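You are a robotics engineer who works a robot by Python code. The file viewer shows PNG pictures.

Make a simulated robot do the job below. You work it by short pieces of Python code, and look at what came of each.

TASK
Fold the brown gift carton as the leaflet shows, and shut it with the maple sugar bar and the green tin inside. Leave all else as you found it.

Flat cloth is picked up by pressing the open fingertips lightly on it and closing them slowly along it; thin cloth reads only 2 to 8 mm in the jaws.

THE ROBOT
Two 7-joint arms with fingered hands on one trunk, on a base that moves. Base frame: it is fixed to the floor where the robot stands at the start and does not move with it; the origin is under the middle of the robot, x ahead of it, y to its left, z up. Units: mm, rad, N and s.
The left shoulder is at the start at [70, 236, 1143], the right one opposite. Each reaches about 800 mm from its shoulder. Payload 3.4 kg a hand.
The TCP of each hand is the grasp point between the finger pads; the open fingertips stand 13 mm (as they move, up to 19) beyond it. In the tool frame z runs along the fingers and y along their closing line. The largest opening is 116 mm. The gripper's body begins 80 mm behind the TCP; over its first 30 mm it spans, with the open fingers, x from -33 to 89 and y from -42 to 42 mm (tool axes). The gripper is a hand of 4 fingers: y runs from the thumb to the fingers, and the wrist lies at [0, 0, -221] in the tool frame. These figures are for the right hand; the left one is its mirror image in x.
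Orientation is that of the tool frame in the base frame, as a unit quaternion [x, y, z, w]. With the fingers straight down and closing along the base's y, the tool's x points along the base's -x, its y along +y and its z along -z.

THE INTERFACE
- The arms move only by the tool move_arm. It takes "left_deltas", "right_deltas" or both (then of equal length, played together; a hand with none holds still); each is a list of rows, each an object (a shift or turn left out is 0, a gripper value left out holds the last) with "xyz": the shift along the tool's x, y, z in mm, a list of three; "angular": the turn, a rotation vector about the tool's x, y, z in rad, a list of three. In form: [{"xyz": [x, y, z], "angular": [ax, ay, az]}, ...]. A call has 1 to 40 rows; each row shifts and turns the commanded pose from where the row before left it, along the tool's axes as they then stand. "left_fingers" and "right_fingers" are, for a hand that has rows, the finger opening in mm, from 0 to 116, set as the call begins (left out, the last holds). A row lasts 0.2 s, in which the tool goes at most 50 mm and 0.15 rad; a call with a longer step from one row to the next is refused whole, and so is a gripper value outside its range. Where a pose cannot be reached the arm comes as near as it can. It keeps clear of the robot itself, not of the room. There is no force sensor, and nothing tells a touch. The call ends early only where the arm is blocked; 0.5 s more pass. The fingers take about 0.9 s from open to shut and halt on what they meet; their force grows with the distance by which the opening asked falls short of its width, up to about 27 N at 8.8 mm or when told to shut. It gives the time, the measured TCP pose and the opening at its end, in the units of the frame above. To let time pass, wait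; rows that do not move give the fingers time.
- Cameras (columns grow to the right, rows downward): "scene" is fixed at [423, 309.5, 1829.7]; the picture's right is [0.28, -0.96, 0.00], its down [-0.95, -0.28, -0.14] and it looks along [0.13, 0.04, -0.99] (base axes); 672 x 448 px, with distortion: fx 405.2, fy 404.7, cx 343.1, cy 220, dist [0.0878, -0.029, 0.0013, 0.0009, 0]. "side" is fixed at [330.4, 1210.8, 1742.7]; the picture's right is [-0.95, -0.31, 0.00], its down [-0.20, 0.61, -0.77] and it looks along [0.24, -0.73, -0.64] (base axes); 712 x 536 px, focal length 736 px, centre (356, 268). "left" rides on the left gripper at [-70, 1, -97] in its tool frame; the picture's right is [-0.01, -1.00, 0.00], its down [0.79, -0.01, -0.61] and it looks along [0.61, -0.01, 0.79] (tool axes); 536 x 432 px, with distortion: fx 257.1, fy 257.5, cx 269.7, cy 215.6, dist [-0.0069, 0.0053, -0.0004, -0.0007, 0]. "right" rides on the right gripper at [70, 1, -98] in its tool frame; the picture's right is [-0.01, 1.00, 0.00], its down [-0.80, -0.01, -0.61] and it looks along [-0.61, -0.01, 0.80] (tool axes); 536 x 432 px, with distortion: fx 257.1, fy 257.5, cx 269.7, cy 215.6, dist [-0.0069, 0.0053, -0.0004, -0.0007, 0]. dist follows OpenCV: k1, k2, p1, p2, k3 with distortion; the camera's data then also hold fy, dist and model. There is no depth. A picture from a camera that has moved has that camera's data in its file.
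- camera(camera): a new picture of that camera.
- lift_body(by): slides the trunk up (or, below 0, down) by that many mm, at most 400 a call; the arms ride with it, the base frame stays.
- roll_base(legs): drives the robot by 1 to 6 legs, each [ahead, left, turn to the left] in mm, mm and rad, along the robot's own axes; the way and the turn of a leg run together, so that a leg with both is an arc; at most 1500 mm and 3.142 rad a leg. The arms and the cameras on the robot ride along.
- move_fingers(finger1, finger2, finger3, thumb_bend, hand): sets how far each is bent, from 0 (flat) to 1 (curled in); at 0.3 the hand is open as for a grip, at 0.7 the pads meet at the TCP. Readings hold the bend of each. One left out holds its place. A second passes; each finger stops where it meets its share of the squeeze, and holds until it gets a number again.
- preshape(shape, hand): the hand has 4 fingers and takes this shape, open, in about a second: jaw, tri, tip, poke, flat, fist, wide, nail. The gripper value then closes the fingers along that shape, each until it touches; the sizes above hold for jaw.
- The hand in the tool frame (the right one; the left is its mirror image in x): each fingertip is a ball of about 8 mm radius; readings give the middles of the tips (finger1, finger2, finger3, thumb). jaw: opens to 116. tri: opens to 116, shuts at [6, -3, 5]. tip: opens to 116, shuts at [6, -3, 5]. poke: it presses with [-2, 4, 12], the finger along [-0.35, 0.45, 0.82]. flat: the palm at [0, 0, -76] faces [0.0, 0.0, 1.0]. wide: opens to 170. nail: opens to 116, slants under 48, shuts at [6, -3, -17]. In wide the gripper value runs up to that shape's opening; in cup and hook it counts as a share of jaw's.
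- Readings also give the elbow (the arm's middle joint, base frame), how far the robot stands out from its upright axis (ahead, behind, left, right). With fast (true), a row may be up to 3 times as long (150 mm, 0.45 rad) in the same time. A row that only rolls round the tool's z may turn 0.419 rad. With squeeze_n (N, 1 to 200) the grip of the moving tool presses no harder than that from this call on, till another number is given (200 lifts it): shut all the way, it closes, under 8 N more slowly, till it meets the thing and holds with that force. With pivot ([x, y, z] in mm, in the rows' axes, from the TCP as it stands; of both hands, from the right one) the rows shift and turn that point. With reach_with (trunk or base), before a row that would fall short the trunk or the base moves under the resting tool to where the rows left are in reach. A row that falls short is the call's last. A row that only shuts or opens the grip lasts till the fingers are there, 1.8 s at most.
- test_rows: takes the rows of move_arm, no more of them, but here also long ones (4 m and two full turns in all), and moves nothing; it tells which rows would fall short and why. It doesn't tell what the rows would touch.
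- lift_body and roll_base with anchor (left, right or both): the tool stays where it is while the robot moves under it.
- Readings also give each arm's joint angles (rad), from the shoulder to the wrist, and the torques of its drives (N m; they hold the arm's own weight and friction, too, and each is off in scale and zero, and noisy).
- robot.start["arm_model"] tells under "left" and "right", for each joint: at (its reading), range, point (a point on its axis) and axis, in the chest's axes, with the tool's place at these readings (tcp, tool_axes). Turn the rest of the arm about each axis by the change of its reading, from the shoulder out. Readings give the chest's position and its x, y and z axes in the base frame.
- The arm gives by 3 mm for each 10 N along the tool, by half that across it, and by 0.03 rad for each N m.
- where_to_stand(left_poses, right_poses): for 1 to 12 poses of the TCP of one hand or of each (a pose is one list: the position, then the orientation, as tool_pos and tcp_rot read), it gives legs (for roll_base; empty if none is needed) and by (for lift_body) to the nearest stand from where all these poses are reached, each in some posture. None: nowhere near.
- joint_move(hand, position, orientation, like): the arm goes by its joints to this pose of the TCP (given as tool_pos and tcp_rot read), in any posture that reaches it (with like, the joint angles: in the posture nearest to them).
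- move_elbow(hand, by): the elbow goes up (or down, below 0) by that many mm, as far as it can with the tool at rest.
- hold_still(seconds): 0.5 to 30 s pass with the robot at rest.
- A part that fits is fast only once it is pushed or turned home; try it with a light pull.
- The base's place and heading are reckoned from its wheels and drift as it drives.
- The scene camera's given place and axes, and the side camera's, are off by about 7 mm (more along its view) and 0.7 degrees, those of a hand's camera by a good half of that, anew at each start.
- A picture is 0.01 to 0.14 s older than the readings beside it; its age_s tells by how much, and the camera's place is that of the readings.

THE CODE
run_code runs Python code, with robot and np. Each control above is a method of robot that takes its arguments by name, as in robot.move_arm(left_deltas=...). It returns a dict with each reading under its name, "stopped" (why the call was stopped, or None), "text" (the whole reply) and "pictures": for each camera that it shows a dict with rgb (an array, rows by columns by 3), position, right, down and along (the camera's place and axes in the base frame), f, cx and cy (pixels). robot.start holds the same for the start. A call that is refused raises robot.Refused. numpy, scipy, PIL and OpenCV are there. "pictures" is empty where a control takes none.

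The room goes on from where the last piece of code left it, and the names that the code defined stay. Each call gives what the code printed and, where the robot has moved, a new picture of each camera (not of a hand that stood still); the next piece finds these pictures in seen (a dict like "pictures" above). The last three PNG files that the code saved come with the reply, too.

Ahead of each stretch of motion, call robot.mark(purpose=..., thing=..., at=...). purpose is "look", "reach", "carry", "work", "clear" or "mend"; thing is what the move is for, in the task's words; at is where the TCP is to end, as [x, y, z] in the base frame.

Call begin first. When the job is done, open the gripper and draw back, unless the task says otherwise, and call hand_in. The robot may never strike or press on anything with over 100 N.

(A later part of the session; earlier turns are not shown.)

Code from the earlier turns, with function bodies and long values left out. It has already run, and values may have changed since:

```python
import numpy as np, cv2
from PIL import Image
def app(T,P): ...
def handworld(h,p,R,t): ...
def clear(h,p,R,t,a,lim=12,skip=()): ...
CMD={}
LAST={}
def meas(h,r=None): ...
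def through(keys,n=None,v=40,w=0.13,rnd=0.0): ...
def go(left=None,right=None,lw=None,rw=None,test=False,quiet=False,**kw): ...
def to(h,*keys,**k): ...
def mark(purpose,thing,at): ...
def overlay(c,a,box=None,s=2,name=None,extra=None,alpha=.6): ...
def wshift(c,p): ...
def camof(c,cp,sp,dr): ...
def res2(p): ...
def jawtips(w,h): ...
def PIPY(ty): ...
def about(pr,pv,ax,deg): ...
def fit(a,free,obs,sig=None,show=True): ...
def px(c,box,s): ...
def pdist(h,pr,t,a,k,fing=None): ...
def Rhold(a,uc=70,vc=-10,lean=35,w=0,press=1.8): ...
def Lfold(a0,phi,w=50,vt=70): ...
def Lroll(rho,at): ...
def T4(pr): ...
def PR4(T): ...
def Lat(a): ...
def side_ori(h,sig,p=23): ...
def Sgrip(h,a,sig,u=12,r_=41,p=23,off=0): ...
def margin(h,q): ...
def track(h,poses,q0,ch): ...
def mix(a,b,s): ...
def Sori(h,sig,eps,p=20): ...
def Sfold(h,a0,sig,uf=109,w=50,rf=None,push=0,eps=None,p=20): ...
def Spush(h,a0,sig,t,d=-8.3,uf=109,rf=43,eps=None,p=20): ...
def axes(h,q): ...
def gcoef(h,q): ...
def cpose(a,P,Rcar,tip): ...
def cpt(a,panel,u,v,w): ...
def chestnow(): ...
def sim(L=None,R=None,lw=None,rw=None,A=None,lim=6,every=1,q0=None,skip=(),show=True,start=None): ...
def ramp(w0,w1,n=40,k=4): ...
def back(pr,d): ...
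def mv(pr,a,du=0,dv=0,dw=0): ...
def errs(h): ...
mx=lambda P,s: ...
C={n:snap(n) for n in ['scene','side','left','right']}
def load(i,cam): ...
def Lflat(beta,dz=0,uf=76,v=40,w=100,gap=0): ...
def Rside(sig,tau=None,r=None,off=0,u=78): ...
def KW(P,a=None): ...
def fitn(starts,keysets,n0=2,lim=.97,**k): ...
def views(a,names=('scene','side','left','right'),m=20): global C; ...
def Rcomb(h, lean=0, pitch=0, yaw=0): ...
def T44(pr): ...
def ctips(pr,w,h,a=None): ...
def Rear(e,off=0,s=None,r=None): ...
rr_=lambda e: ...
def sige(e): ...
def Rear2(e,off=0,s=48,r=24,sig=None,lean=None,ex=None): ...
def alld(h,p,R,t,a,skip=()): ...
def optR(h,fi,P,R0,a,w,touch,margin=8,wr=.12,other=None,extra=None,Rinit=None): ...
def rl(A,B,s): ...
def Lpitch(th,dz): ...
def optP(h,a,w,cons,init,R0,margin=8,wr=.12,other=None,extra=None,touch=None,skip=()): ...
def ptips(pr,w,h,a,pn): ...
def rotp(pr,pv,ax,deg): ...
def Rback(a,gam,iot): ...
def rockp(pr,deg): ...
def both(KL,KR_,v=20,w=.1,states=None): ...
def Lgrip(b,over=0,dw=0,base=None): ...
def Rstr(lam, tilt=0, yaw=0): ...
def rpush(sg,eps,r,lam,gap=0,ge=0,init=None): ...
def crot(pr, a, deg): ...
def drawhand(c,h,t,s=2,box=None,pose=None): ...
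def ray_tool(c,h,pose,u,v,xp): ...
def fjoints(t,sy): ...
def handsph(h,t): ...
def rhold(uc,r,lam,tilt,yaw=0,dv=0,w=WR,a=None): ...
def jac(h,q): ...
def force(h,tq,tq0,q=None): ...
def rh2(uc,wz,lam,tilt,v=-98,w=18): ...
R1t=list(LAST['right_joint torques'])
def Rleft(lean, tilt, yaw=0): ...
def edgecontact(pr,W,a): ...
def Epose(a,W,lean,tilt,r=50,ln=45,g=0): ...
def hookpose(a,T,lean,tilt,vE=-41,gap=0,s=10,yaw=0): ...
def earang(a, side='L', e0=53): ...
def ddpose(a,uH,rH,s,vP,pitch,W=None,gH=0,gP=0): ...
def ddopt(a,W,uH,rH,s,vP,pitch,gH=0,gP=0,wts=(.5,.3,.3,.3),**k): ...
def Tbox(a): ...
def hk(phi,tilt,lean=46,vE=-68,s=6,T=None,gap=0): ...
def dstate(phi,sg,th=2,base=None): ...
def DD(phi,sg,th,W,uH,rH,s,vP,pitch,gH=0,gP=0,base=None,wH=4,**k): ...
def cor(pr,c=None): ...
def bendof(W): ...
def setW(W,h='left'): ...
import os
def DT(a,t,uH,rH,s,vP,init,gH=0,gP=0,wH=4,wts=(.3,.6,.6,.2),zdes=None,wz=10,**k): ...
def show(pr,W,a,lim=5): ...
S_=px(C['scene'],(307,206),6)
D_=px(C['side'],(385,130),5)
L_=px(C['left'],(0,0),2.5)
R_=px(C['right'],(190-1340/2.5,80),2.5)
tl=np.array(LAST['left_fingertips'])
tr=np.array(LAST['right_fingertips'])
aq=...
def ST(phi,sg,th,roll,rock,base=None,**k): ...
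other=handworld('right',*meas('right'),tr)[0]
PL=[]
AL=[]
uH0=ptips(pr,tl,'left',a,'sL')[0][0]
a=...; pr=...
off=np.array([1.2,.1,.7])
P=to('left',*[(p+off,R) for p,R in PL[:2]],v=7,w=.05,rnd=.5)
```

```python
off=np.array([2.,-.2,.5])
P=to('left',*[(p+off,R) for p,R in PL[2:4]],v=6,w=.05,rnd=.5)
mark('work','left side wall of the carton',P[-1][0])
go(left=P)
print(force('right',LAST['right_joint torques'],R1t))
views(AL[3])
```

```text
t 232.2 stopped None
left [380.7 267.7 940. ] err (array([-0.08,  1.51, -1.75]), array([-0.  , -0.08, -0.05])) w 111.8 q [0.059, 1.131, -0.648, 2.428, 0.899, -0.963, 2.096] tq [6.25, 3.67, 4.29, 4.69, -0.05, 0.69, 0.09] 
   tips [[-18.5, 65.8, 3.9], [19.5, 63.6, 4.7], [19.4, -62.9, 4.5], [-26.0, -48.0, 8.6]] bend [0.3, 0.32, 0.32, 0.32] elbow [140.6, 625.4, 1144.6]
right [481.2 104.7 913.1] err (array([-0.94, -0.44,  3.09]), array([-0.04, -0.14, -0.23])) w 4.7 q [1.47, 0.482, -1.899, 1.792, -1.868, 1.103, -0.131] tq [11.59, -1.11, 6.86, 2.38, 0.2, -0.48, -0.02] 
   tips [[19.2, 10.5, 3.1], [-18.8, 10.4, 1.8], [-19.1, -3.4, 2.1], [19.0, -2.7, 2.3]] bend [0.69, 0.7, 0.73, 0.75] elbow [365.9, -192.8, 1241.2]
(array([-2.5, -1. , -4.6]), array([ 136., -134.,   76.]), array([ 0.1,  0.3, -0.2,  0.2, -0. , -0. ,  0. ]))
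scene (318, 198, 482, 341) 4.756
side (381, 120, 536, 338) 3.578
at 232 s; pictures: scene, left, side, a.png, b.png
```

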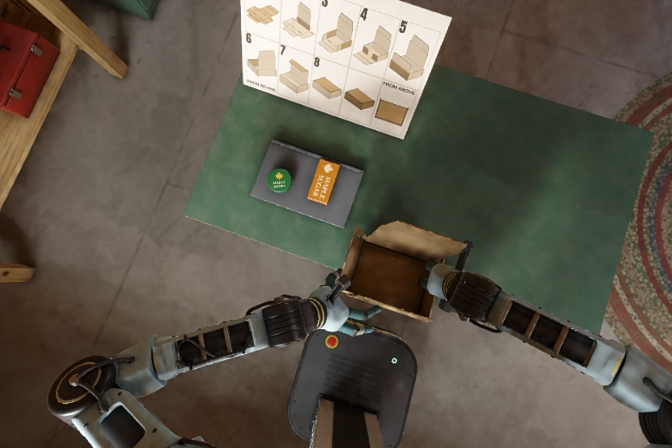

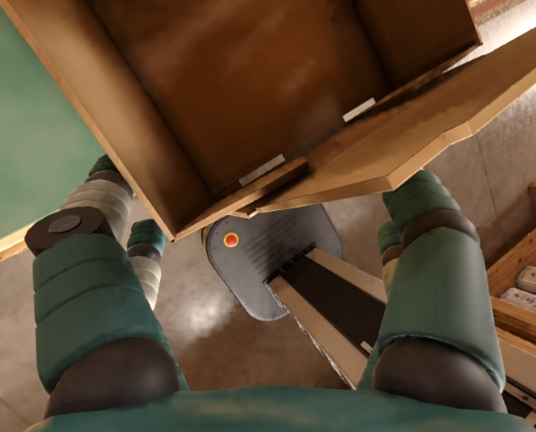

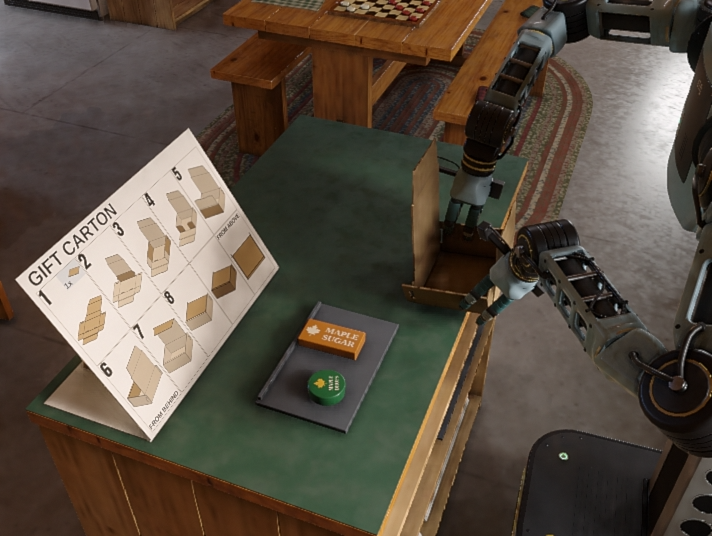

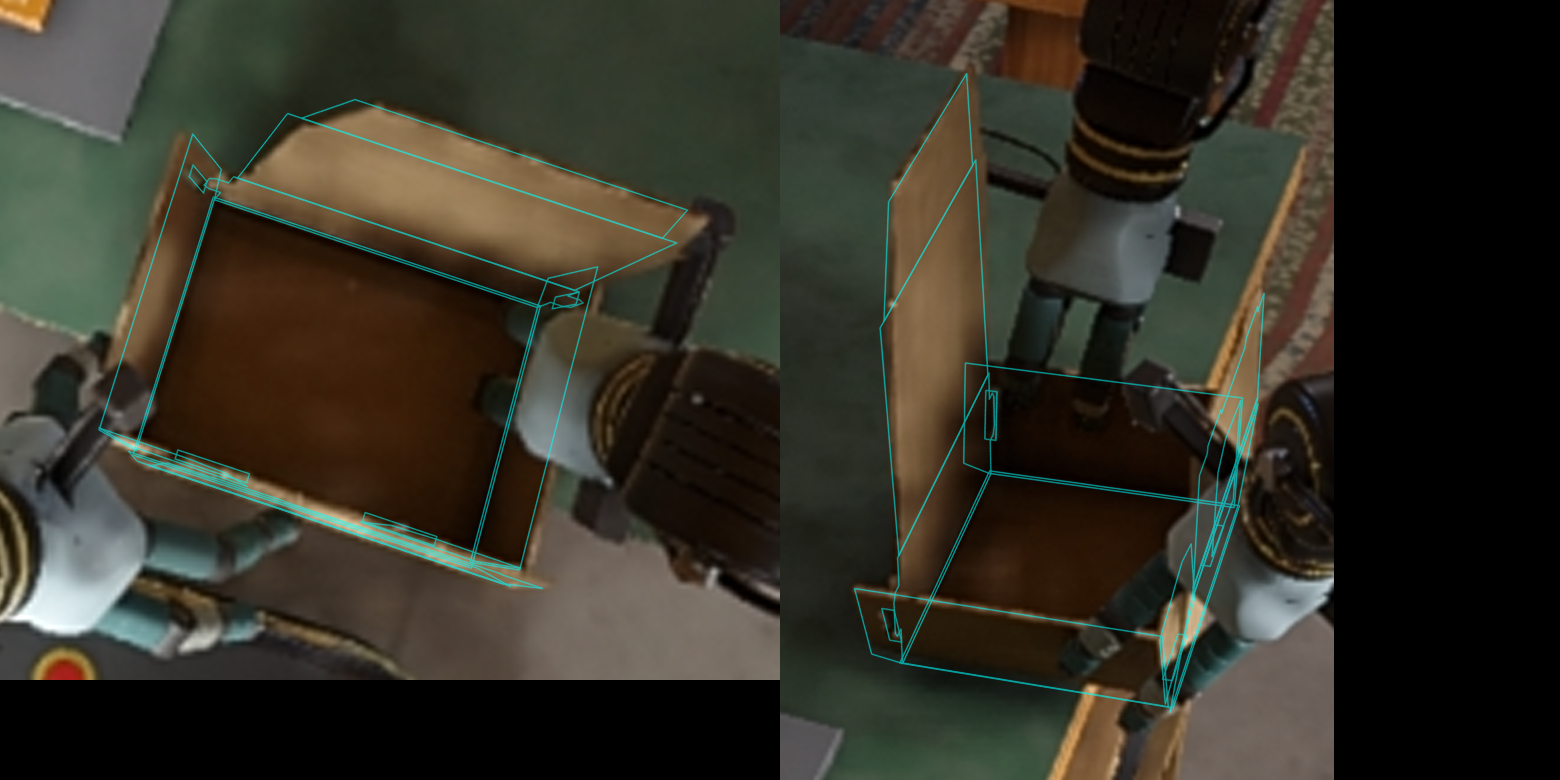

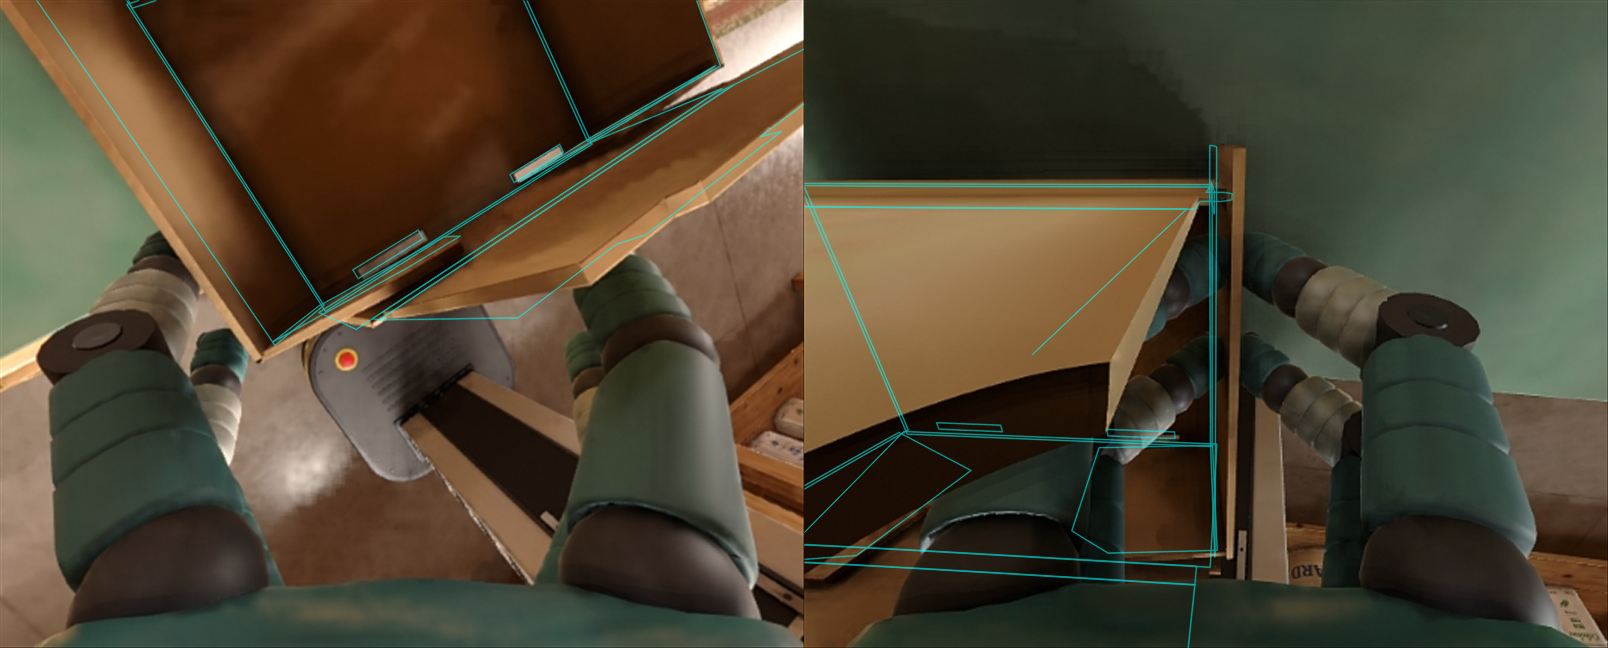

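```python
def zoom(bs=(307,200,487,350),bd=(385,130,545,343)):
    global S_,D_,L_,R_
    A=overlay(C['scene'],None,bs,5);B=overlay(C['side'],None,bd,5);H=max(len(A),len(B))
    pd=lambda im:np.vstack([im,np.zeros((H-len(im),im.shape[1],3),np.uint8)])
    Image.fromarray(np.hstack([pd(A),pd(B)])).save('a.png')
    S_=px(C['scene'],bs[:2],5);D_=px(C['side'],(bd[0]-A.shape[1]/5,bd[1]),5)
    Image.fromarray(np.hstack([overlay(C['left'],None,(0,0,536,300),2.5)[:750],overlay(C['right'],None,(190,80,330,380),2.5)[:750]])).save('b.png')
    L_=px(C['left'],(0,0),2.5);R_=px(C['right'],(190-1340/2.5,80),2.5)
zoom()
```

```text
at 232 s; pictures: a.png, b.png
```

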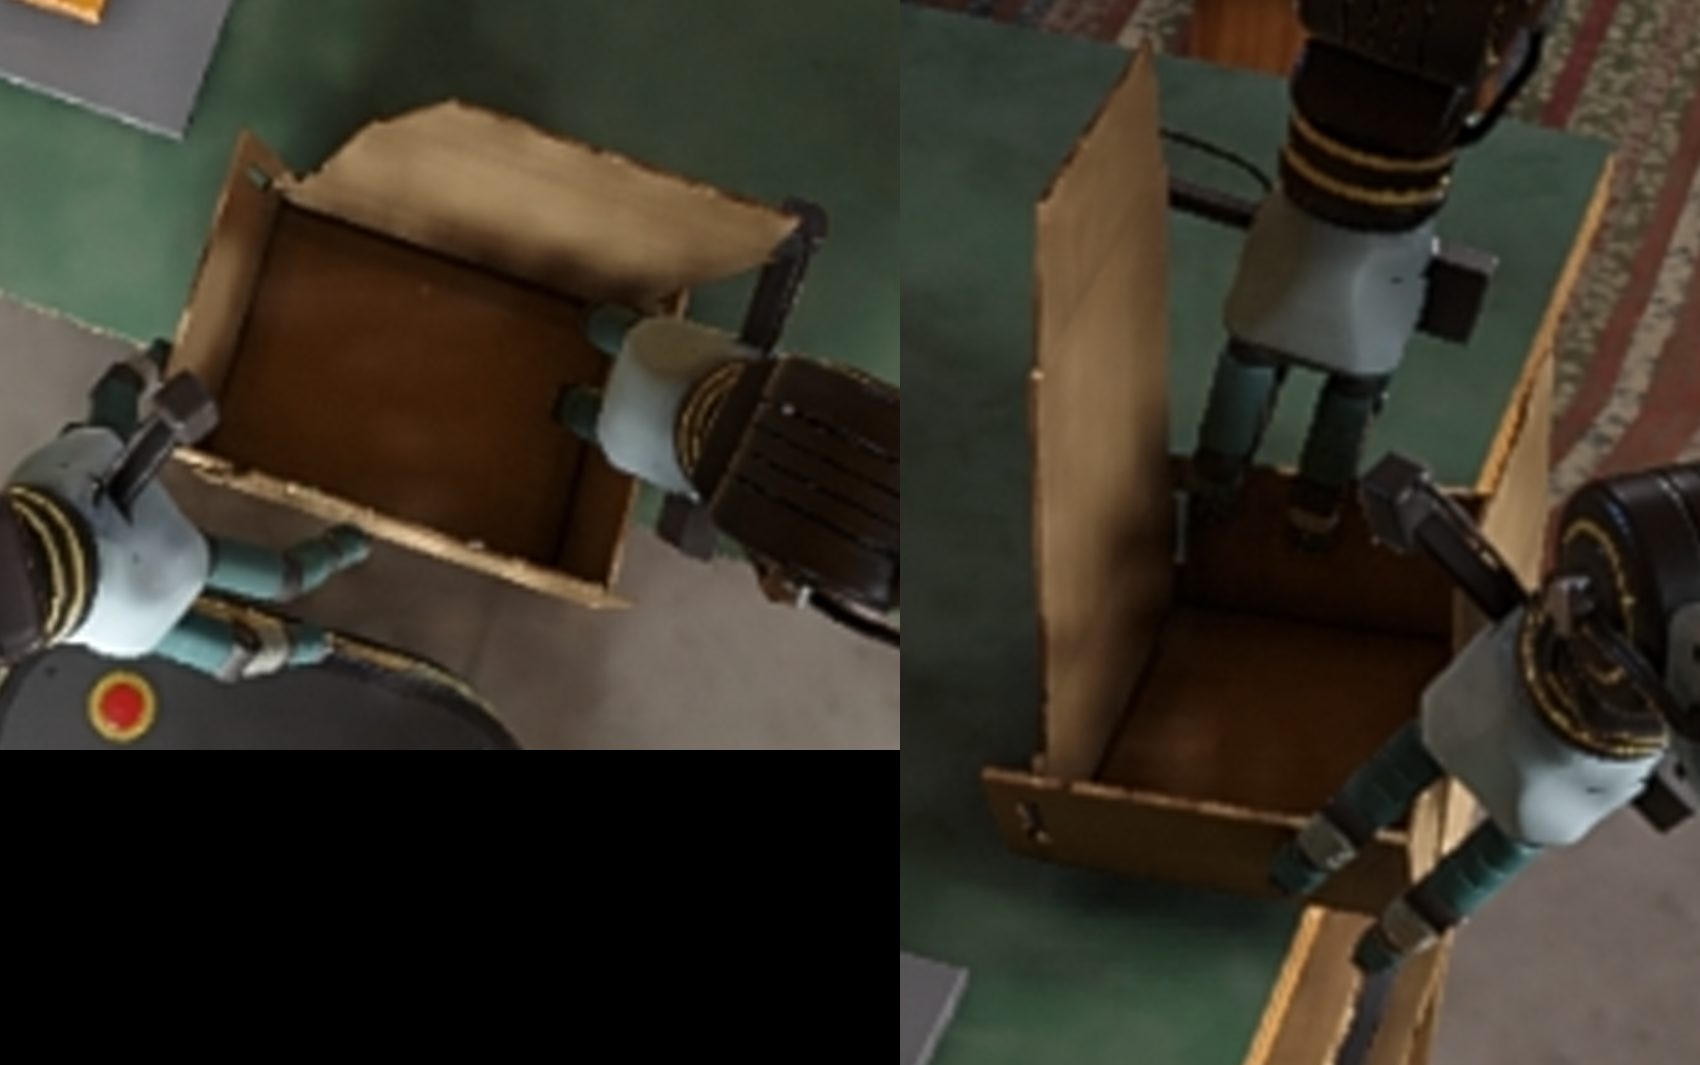

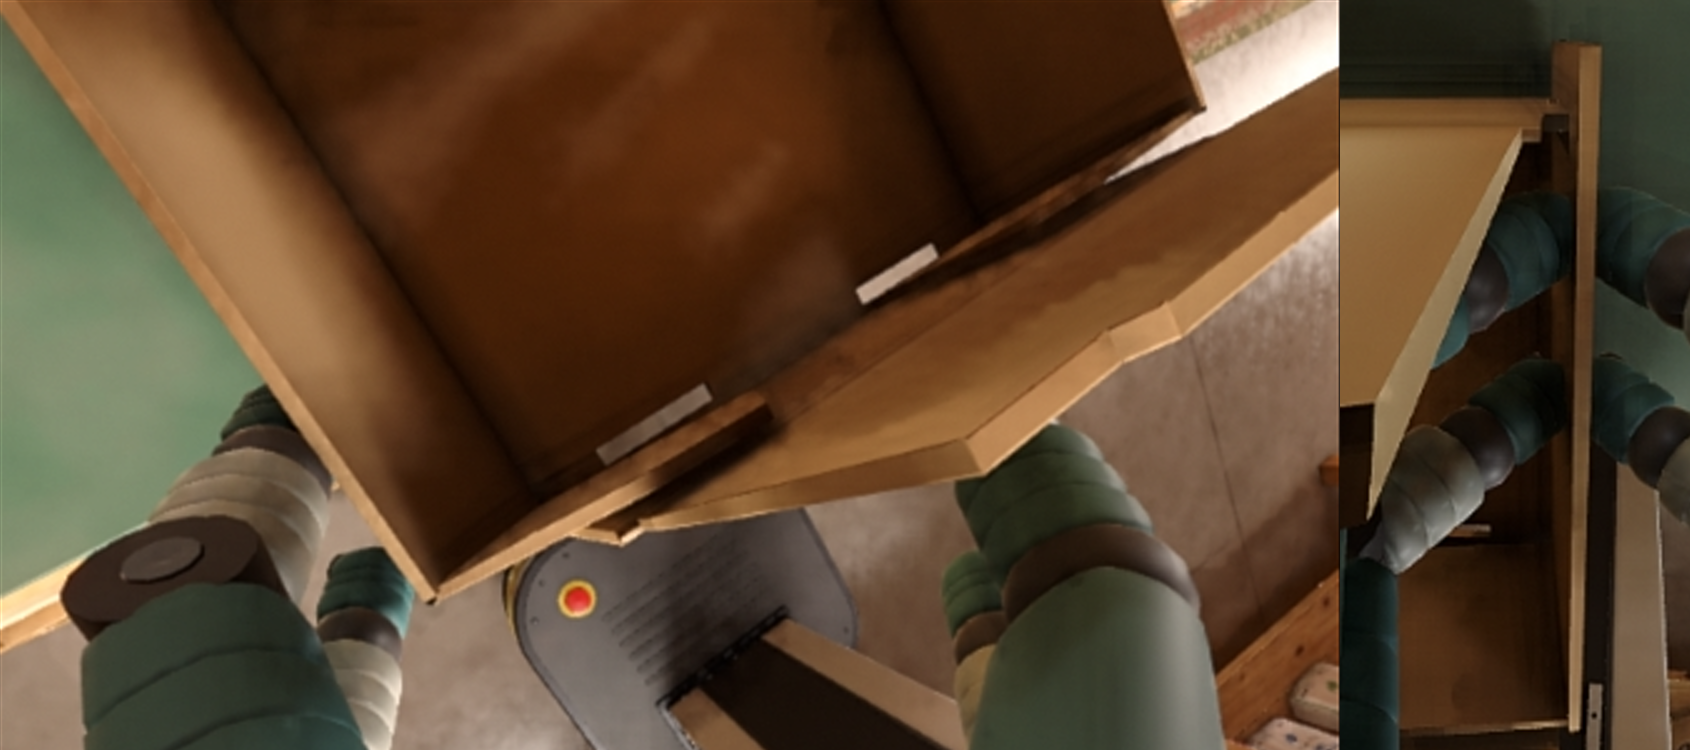

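```python
RO=lambda:[R_(('sR',145,-150,0),1581,45),R_(('sR',.8,-149.5,0),1569,730),R_(('sR',145,-90,0),1553,42),R_(('back',194,-85,-3),1541,128)]
obs=[S_('sLb',246,130),S_('BL',283,201),S_('inR',631,604),S_('lidL',378,122),S_('tuckL',452,100),
D_('sLb',985,772),D_('BR',1172,600),D_('lidL',1034,375),D_('tuckL',1040,205),D_('tuckR',1146,47),D_('sLf',1408,837),
L_(('sL',.8,149.5,0),438,592),L_(('front',-65,88.5,0),617,533),L_(('sR',.8,-149.5,-1.5),1200,107),L_('slotL',654,424),L_('slotR',897,274),L_(('inner',-133,82,0),963,438),L_(('inner',-133,82,-3),985,474)]+RO()
ar={**aq,'front':84,'sL':62,'eL':86,'eR':89}
ar=fit(ar,['x','y','z','yaw','roll','rock','sL','sR','front','ridge','inner','back','lid'],obs,sig={'z':1,'ridge':3,'inner':3,'back':1,'lid':3})
def state(a):
    global tl,tr
    tl=np.array(LAST['left_fingertips']);tr=np.array(LAST['right_fingertips'])
    print('L on sL',ptips(meas('left'),tl,'left',a,'sL')[:2].tolist(),'L on inner',ptips(meas('left'),tl,'left',a,'inner')[2:].tolist())
    print('R on sR',ptips(meas('right'),tr,'right',a,'sR').tolist())
    print(clear('left',*meas('left'),tl,a,10),clear('right',*meas('right'),tr,a,10))
    print('corner heights',[ (n,float(KW(p,a)[2].round(1))) for n,p in dict(BR=(131,-86,-3),BRs=(145,-88,3),BL=(131,86,-3),FR=(0,-86,-3),FL=(0,86,-3)).items()])
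state(ar)
```

```text
{'x': '383.2+-0.7', 'y': '199.1+-0.8', 'z': '859.6+-0.8', 'yaw': '-1.5+-0.1', 'roll': '5.8+-0.1', 'rock': '-5.8+-0.3', 'sL': '60.8+-0.4', 'sR': '85.1+-0.3', 'front': '85.4+-0.3', 'ridge': '3.0+-2.0', 'inner': '3.2+-2.3', 'back': '89.1+-0.3', 'lid': '-1.5+-0.5'} cam shifts [-0.2  0.3 -0.1  0.1 -0.  -0.   0.3 -0.1 -1.4  0.5 -1.3  1.1]
[('sLb', [-0.1, -0.3]), ('BL', [-0.4, -0.7]), ('inR', [1.5, 0.5]), ('lidL', [-0.0, -1.5]), ('tuckL', [0.9, 0.5]), ('sLb', [-0.6, -0.1]), ('BR', [0.1, 2.2]), ('lidL', [-1.3, 1.1]), ('tuckL', [0.2, -0.4]), ('tuckR', [0.3, -1.1]), ('sLf', [1.3, -0.0]), (('sL', 0.8, 149.5, 0), [0.2, 0.4]), (('front', -65, 88.5, 0), [-0.2, 0.1]), (('sR', 0.8, -149.5, -1.5), [0.3, 0.0]), ('slotL', [0.8, -1.0]), ('slotR', [-0.1, -0.7]), (('inner', -133, 82, 0), [0.2, -0.6]), (('inner', -133, 82, -3), [-0.4, 0.8]), (('sR', 145, -150, 0), [0.1, -0.3]), (('sR', 0.8, -149.5, 0), [-0.3, -0.2]), (('sR', 145, -90, 0), [-2.4, 0.7]), (('back', 194, -85, -3), [0.4, 0.1])]
L on sL [[38.0, 133.6, -12.3], [7.7, 118.2, -29.5]] L on inner [[-59.5, 28.1, -51.4], [-78.9, 25.8, -7.5]]
R on sR [[114.5, -139.4, -7.2], [77.2, -132.2, -7.9], [76.9, -130.7, 5.8], [114.1, -139.1, 6.0]]
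['sL:f1m 0.5(out)', 'front:f4t 6.5(out)', 'ridge:f4t 0.5(out)', 'inner:f4t -2.5(out)'] ['back:f4t 8.8(in)', 'lid:cam -6.9(in)', 'tuck:cam 2.2(out)', 'sR:f1t -2.8(out)']
corner heights [('BR', 856.6), ('BRs', 860.9), ('BL', 874.0), ('FR', 869.8), ('FL', 887.2)]
at 232 s; pictures: none, as the robot has not moved
```

```python
pr=meas('left');PL=[];AL=[]
for (phi,sg,th,roll,rock,uH,rH,s,vP,gH,zd) in [(86,75,6,5.2,-5.8,40,48,10,14,-.5,(.3,-.55,-.75)),(86,89,6,4.5,-5.6,43,48,13,0,-1,(.3,-.5,-.8))]:
    a=ST(phi,sg,th,roll,rock,base=ar);pr=DT(a,tl,uH,rH,s,vP,pr,zdes=zd,wz=25,other=other,gP=-2,gH=gH,wts=(2,2,2,.05));PL.append(pr);AL.append(a)
sim(L=PL,lw=tl,rw=tr,A=AL,lim=8);
off=np.array([.5,-1.,1])
P=to('left',*[(p+off,R) for p,R in PL],v=5,w=.05,rnd=.5)
r=go(left=P,test=True)
```

```text
phi 86 sg 75 th 6 roll 5.2 H [ 40.   48.  -10.5] P [10.2 14.  -9. ] z [ 0.3 -0.5 -0.8] y [ 0.5  0.8 -0.3] ['sL:f1t 0.5(out)', 'ridge:f4t 4.0(out)', 'inner:f4t -1.0(out)']
phi 86 sg 89 th 6 roll 4.5 H [ 43.  48. -10.] P [13.   3.4 -9. ] z [ 0.3 -0.5 -0.8] y [ 0.6  0.8 -0.3] ['sL:f1t -0.0(out)', 'inner:f4t -1.0(out)']
 0 L q[0.2 1.0 -0.7 2.4 0.9 -1.1 2.1] ['sL:f1t 0.5(out)', 'ridge:f4t 4.0(out)', 'inner:f4t -1.0(out)']
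 1 L q[0.2 1.0 -0.7 2.4 0.9 -1.2 2.0] ['sL:f1t -0.0(out)', 'ridge:f4t 6.2(out)', 'inner:f4t -1.0(out)']
5 rows: every row is in reach
left fingertips at the last pose, as now bent (base frame): [[434.0, 287.0, 930.0], [403.0, 301.0, 914.0], [332.0, 204.0, 951.0], [378.0, 194.0, 962.0]]
at 232 s; pictures: scene, side
```

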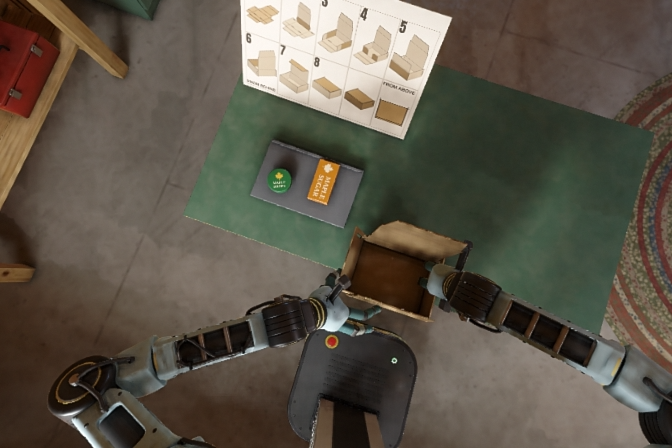

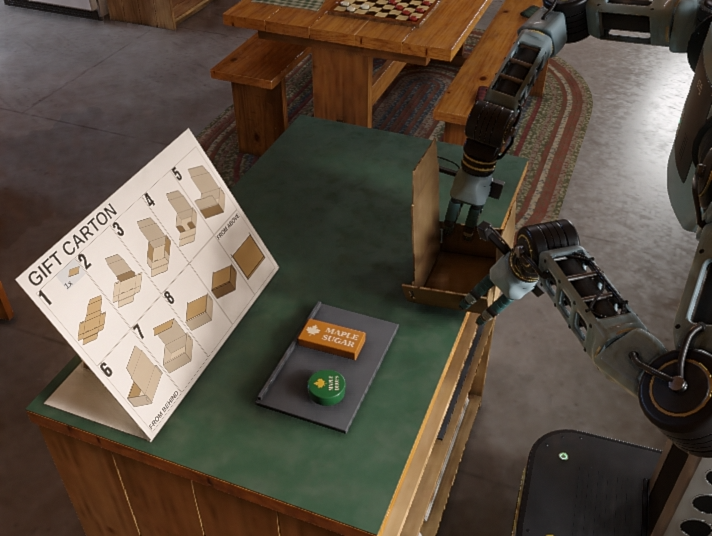

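```python
mark('work','left side wall of the carton',P[-1][0])
go(left=P)
print(force('right',LAST['right_joint torques'],R1t))
views(AL[-1]);os.rename('b.png','c.png');zoom()
```

```text
t 233.8 stopped None
left [381.7 248.2 944.8] err (array([-1.52,  1.32, -0.63]), array([ 0.32, -0.07,  0.47])) w 111.0 q [0.199, 0.986, -0.717, 2.395, 0.918, -1.176, 2.061] tq [7.47, 2.02, 4.24, 5.23, -0.04, 1.08, -0.08] 
   tips [[-18.6, 66.7, 2.6], [19.5, 63.6, 4.7], [19.4, -62.9, 4.5], [-26.0, -48.0, 8.6]] bend [0.3, 0.32, 0.32, 0.32] elbow [166.4, 602.4, 1114.2]
right [482.4 106.1 912.6] err (array([0.26, 0.96, 2.59]), array([ 0.19, -0.04, -0.09])) w 4.8 q [1.47, 0.483, -1.897, 1.792, -1.866, 1.1, -0.134] tq [11.07, -1.97, 7.42, 2.81, 0.27, -0.88, -0.09] 
   tips [[19.2, 10.5, 3.1], [-18.8, 10.4, 1.8], [-18.4, -1.7, 2.6], [19.0, -2.7, 2.3]] bend [0.69, 0.7, 0.73, 0.75] elbow [367.8, -189.3, 1239.5]
(array([-2.6,  1. , -5.2]), array([ 117., -128.,  142.]), array([-0.2,  0.4,  0.1,  0.2, -0. , -0. , -0. ]))
scene (325, 200, 484, 340) 4.906
side (386, 119, 534, 337) 3.578
at 234 s; pictures: scene, left, side, c.png, a.png, b.png
```

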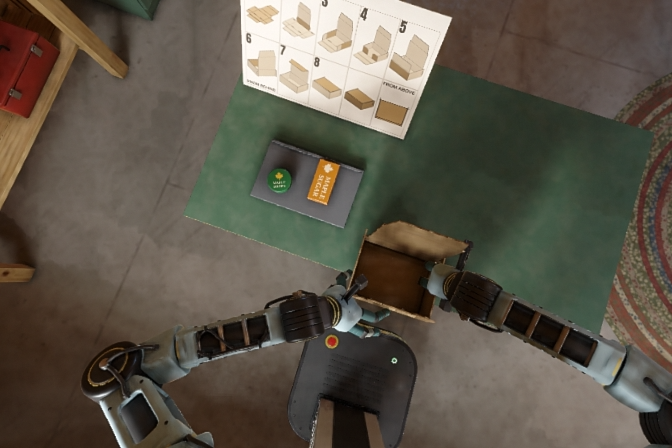

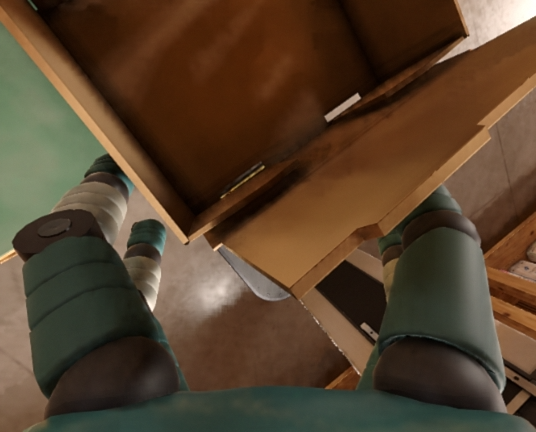

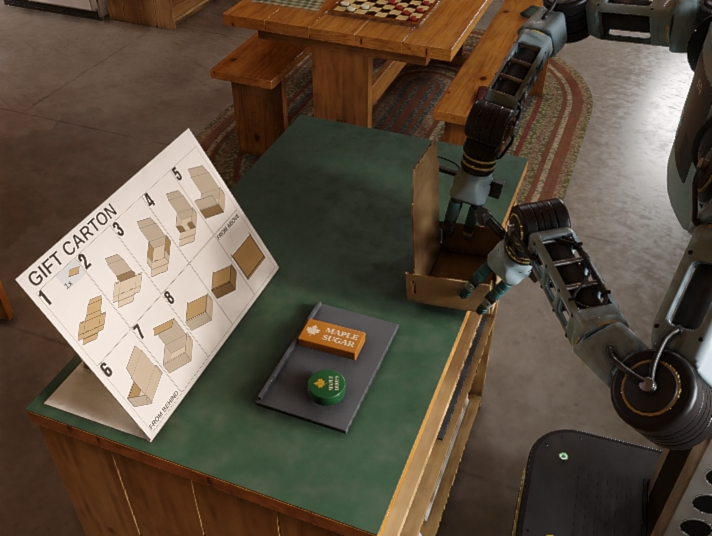

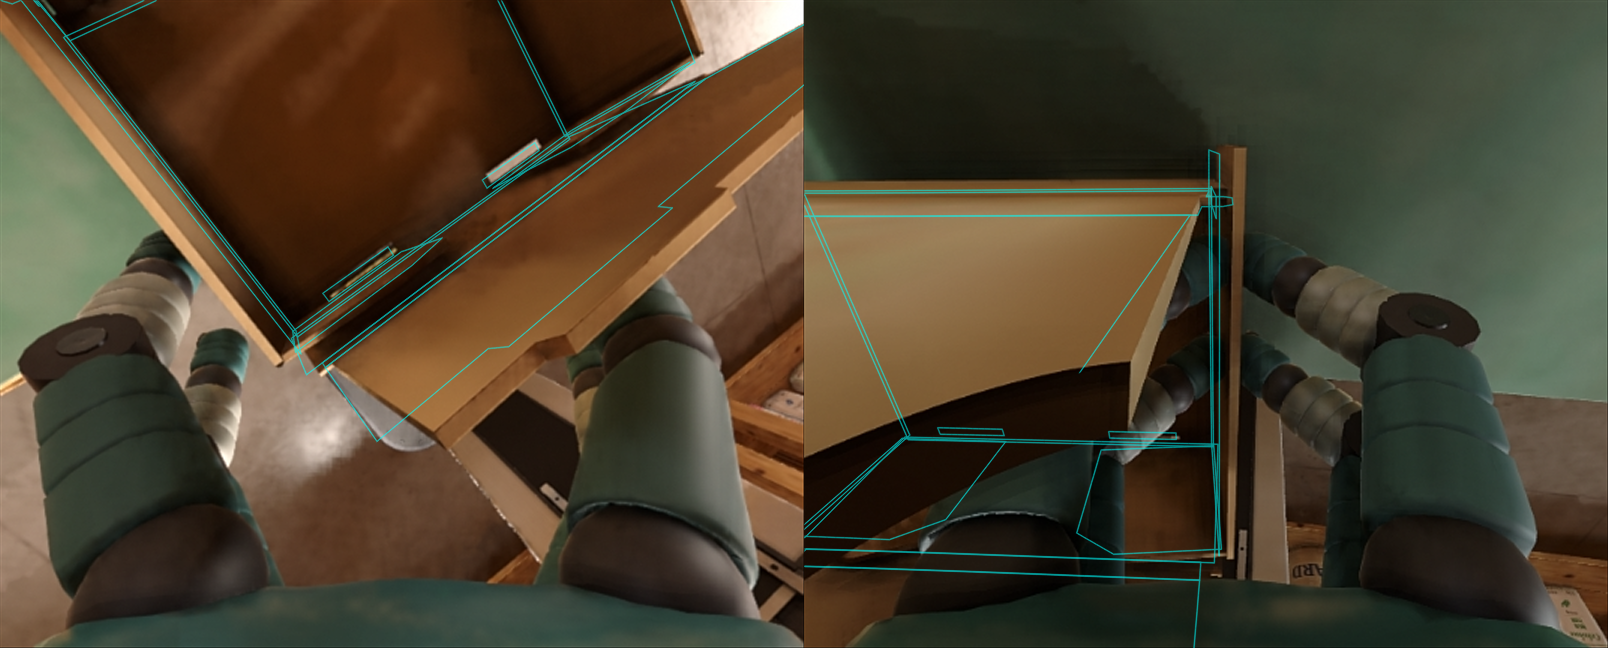

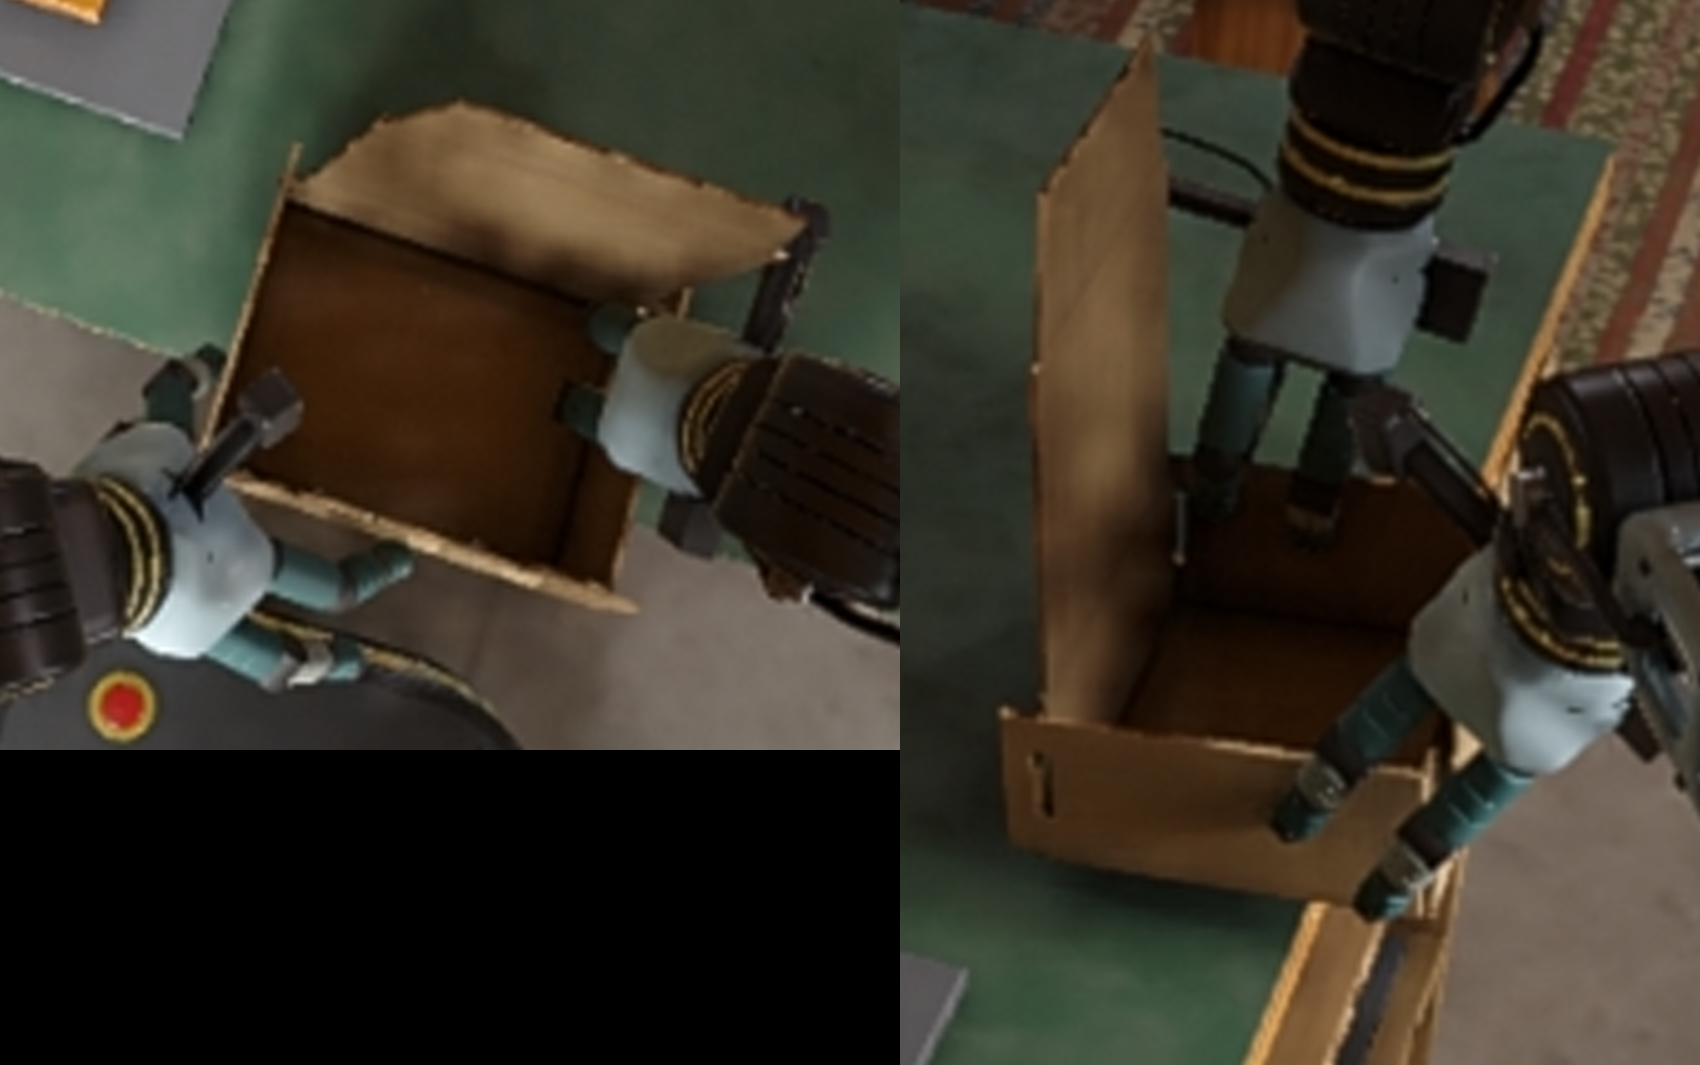

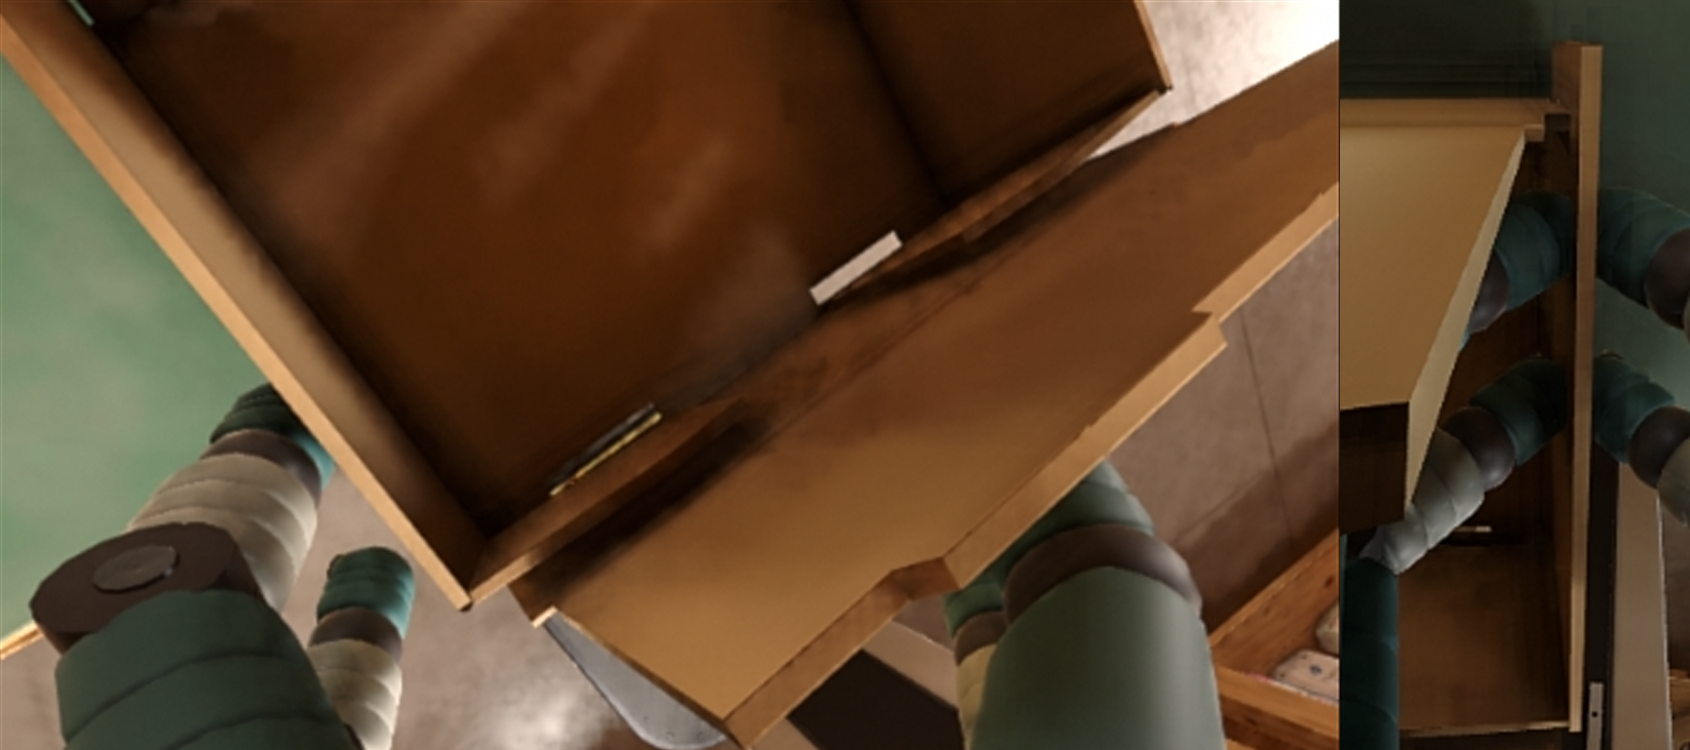

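```python
obs=[S_('sLb',298,146),S_('BL',286,201),S_('inR',637,607),S_('lidL',384,121),S_('tuckL',461,102),
D_('sLb',1004,710),D_('BR',1172,600),D_('lidL',1036,369),D_('tuckL',1041,196),D_('tuckR',1147,44),D_('sLf',1424,773),D_(('sL',130.7,121,-3),1043,785),
L_(('sL',.8,149.5,0),472,597),L_(('front',-65,88.5,0),533,620),L_(('sR',.8,-149.5,-1.5),1165,88),L_('slotL',606,449),L_('slotR',855,267),L_(('inner',-133,82,0),724,718)]+RO()
as_={**ar,'sL':84,'eL':88,'eR':88}
as_=fit(as_,['x','y','z','yaw','roll','rock','sL','sR','front','ridge','inner','back','lid'],obs,sig={'z':1,'ridge':3,'inner':3,'back':1,'lid':3})
state(as_)
```

```text
{'x': '383.7+-0.7', 'y': '197.8+-0.8', 'z': '859.7+-0.7', 'yaw': '-1.6+-0.1', 'roll': '6.1+-0.1', 'rock': '-6.0+-0.3', 'sL': '81.9+-0.4', 'sR': '85.2+-0.3', 'front': '83.7+-0.4', 'ridge': '3.7+-2.1', 'inner': '3.8+-2.3', 'back': '89.1+-0.3', 'lid': '-1.2+-0.5'} cam shifts [-0.4  0.4 -0.1  0.1 -0.2  0.2  0.4 -0.6 -1.2  0.8 -0.2  1.4]
[('sLb', [0.4, -1.1]), ('BL', [-0.3, -0.8]), ('inR', [1.0, 1.0]), ('lidL', [0.0, -1.2]), ('tuckL', [0.6, 0.3]), ('sLb', [-0.8, 0.2]), ('BR', [0.0, 1.5]), ('lidL', [-1.6, 0.8]), ('tuckL', [0.3, -0.1]), ('tuckR', [0.4, -1.5]), ('sLf', [0.6, -0.1]), (('sL', 130.7, 121, -3), [0.1, 0.2]), (('sL', 0.8, 149.5, 0), [0.4, 0.6]), (('front', -65, 88.5, 0), [0.5, -0.4]), (('sR', 0.8, -149.5, -1.5), [0.1, -0.1]), ('slotL', [-1.0, -1.1]), ('slotR', [0.2, 0.0]), (('inner', -133, 82, 0), [-0.3, 0.1]), (('sR', 145, -150, 0), [-0.1, -0.3]), (('sR', 0.8, -149.5, 0), [0.0, -0.2]), (('sR', 145, -90, 0), [-2.6, 0.8]), (('back', 194, -85, -3), [0.6, 0.1])]
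L on sL [[40.7, 130.7, -9.4], [10.1, 111.3, -21.7]] L on inner [[-64.4, 13.5, -52.1], [-81.5, 7.1, -7.8]]
R on sR [[115.2, -138.2, -4.3], [77.9, -131.0, -5.2], [78.3, -129.3, 6.9], [114.7, -137.9, 8.9]]
['sL:f1t -0.6(out)', 'front:f4t 9.0(out)', 'ridge:f4t 2.6(out)', 'inner:f4t -2.2(out)'] ['back:f4t 8.1(in)', 'lid:cam -6.0(out)', 'tuck:cam 3.6(in)', 'sR:f1t -5.7(out)']
corner heights [('BR', 856.8), ('BRs', 861.0), ('BL', 874.9), ('FR', 870.4), ('FL', 888.6)]
at 234 s; pictures: none, as the robot has not moved
```

```python
def pinned(a0,pin=(114.5,-138,-1.5),**k):
    W0=KW(cpt(a0,'sR',*pin),a0);a={**a0,**k}
    low=lambda a:min(KW(p,a)[2] for p in [(131,-86,-3),cpt(a,'sR',145,-90,-1.5),(131,86,-3),(45,-86,-3)])
    d=W0-KW(cpt(a,'sR',*pin),a);a['x']+=d[0];a['y']+=d[1];a['z']+=low(a0)-low(a)
    a['eL']=earang(a);a['eR']=earang(a,'R',57);return a
print('now',app(T44(meas('left')),tl[[0,3]]).round(1))
for k in [dict(sL=90),dict(sL=90,sR=90),dict(sL=90,sR=90,roll=3,rock=-5),dict(sL=90,sR=90,roll=0,rock=-4),dict(sL=90,sR=90,roll=0,rock=0)]:
    a=pinned(as_,**k);print(k,[round(a[q],1) for q in 'xyz'],'H',KW(cpt(a,'sL',40.7,130.7,-9.4),a).round(1),'P',KW(cpt(a,'inner',-81.5,7,-7.8),a).round(1),'pin z',KW(cpt(a,'sR',114.5,-138,-1.5),a)[2].round(1))
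```

```text
now [[434.1 291.2 930.4]
 [378.  195.9 962.2]]
{'sL': 90} [np.float64(383.7), np.float64(197.8), np.float64(859.7)] H [434.  284.8 931.4] P [377.9 195.8 962.2] pin z 911.1
{'sL': 90, 'sR': 90} [np.float64(383.5), np.float64(193.5), np.float64(859.7)] H [433.8 280.6 931.4] P [377.7 191.5 962.2] pin z 911.8
{'sL': 90, 'sR': 90, 'roll': 3, 'rock': -5} [np.float64(384.3), np.float64(190.6), np.float64(859.8)] H [432.7 281.  920.5] P [376.5 193.4 955.2] pin z 911.9
{'sL': 90, 'sR': 90, 'roll': 0, 'rock': -4} [np.float64(385.2), np.float64(187.7), np.float64(859.8)] H [431.8 280.9 909.6] P [375.5 195.  948.1] pin z 911.8
{'sL': 90, 'sR': 90, 'roll': 0, 'rock': 0} [np.float64(388.9), np.float64(187.6), np.float64(859.8)] H [432.2 280.8 903.5] P [373.3 195.  938. ] pin z 910.8
at 234 s; pictures: none, as the robot has not moved
```

```python
pr=meas('left');PL=[];AL=[]
for (k,rH,s,gH,zd) in [(dict(sL=90,sR=90,front=85),44,9,-4,(.3,-.5,-.8)),(dict(sL=90,sR=90,front=86,roll=3,rock=-4.5),43,9,-6,(.3,-.5,-.8)),(dict(sL=90,sR=90,front=87,roll=0,rock=-2),42,8,-6,(.3,-.5,-.8)),(dict(sL=90,sR=90,front=88,roll=0,rock=0),41,8,-6,(.3,-.5,-.8))]:
    a=pinned(as_,**k);pr=DT(a,tl,40.7,rH,s,0,pr,zdes=zd,wz=25,other=other,gP=-3,gH=gH,wts=(2,2,2,.01),touch={0:['sL'],3:['inner','ridge','front']},wH=10);PL.append(pr);AL.append(a)
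sim(L=PL,lw=tl,rw=tr,A=AL,lim=8);
print([app(T44(p),tl[[0,3]]).round(0).tolist() for p in [meas('left')]+PL])
off=CMD['left'][0]-meas('left')[0]
P=to('left',*[(p+off,R) for p,R in PL],v=5,w=.05,rnd=.5)
r=go(left=P,test=True)
```

```text
phi 85 sg 90 th 8 roll 6.1 H [40.7 44.  -7. ] P [ 9.  -2.9 -8. ] z [ 0.3 -0.5 -0.8] y [ 0.6  0.8 -0.3] ['sL:f1t -3.0(out)', 'ridge:f4t 2.4(out)', 'inner:f4t -2.0(out)']
phi 86 sg 90 th 8 roll 3.0 H [40.8 43.1 -5. ] P [ 9.  -5.1 -8.1] z [ 0.3 -0.5 -0.8] y [ 0.5  0.8 -0.3] ['sL:f1t -5.0(out)', 'ridge:f4t 2.4(out)', 'inner:f4t -1.9(out)']
phi 87 sg 90 th 8 roll 0.0 H [40.8 42.1 -5. ] P [ 8.  -5.8 -8.1] z [ 0.3 -0.5 -0.8] y [ 0.5  0.8 -0.3] ['sL:f1t -5.0(out)', 'ridge:f4t 1.6(out)', 'inner:f4t -1.9(out)']
phi 88 sg 90 th 8 roll 0.0 H [40.8 41.1 -5. ] P [ 7.9 -6.1 -8.1] z [ 0.3 -0.5 -0.8] y [ 0.5  0.8 -0.3] ['sL:f1t -5.0(out)', 'ridge:f4t 1.6(out)', 'inner:f4t -1.9(out)']
 0 L q[0.2 0.9 -0.8 2.4 0.8 -1.2 2.1] ['sL:f1t -3.0(out)', 'ridge:f4t 2.4(out)', 'inner:f4t -2.0(out)']
 1 L q[0.2 0.9 -0.7 2.4 0.8 -1.1 2.1] ['sL:f1t -5.0(out)', 'eL:f2t 6.8(in)', 'front:f2d 7.7(in)', 'ridge:f4t 2.4(out)', 'inner:f4t -1.9(out)']
 2 L q[0.1 1.0 -0.7 2.3 0.8 -1.0 2.1] ['sL:f1t -5.0(out)', 'eL:f2t 6.4(in)', 'front:f2d 7.0(in)', 'ridge:f4t 1.6(out)', 'inner:f4t -1.9(out)']
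 3 L q[0.1 1.0 -0.8 2.3 0.8 -0.9 2.1] ['sL:f1t -5.0(out)', 'eL:f2t 6.0(in)', 'front:f2d 6.3(in)', 'ridge:f4t 1.6(out)', 'inner:f4t -1.9(out)']
[[[434.0, 291.0, 930.0], [378.0, 196.0, 962.0]], [[434.0, 278.0, 931.0], [379.0, 182.0, 961.0]], [[432.0, 277.0, 918.0], [379.0, 181.0, 953.0]], [[432.0, 277.0, 904.0], [378.0, 182.0, 942.0]], [[432.0, 276.0, 900.0], [378.0, 182.0, 937.0]]]
11 rows: every row is in reach
left fingertips at the last pose, as now bent (base frame): [[432.0, 274.0, 900.0], [401.0, 284.0, 880.0], [334.0, 186.0, 922.0], [379.0, 180.0, 937.0]]
at 234 s; pictures: scene, side
```

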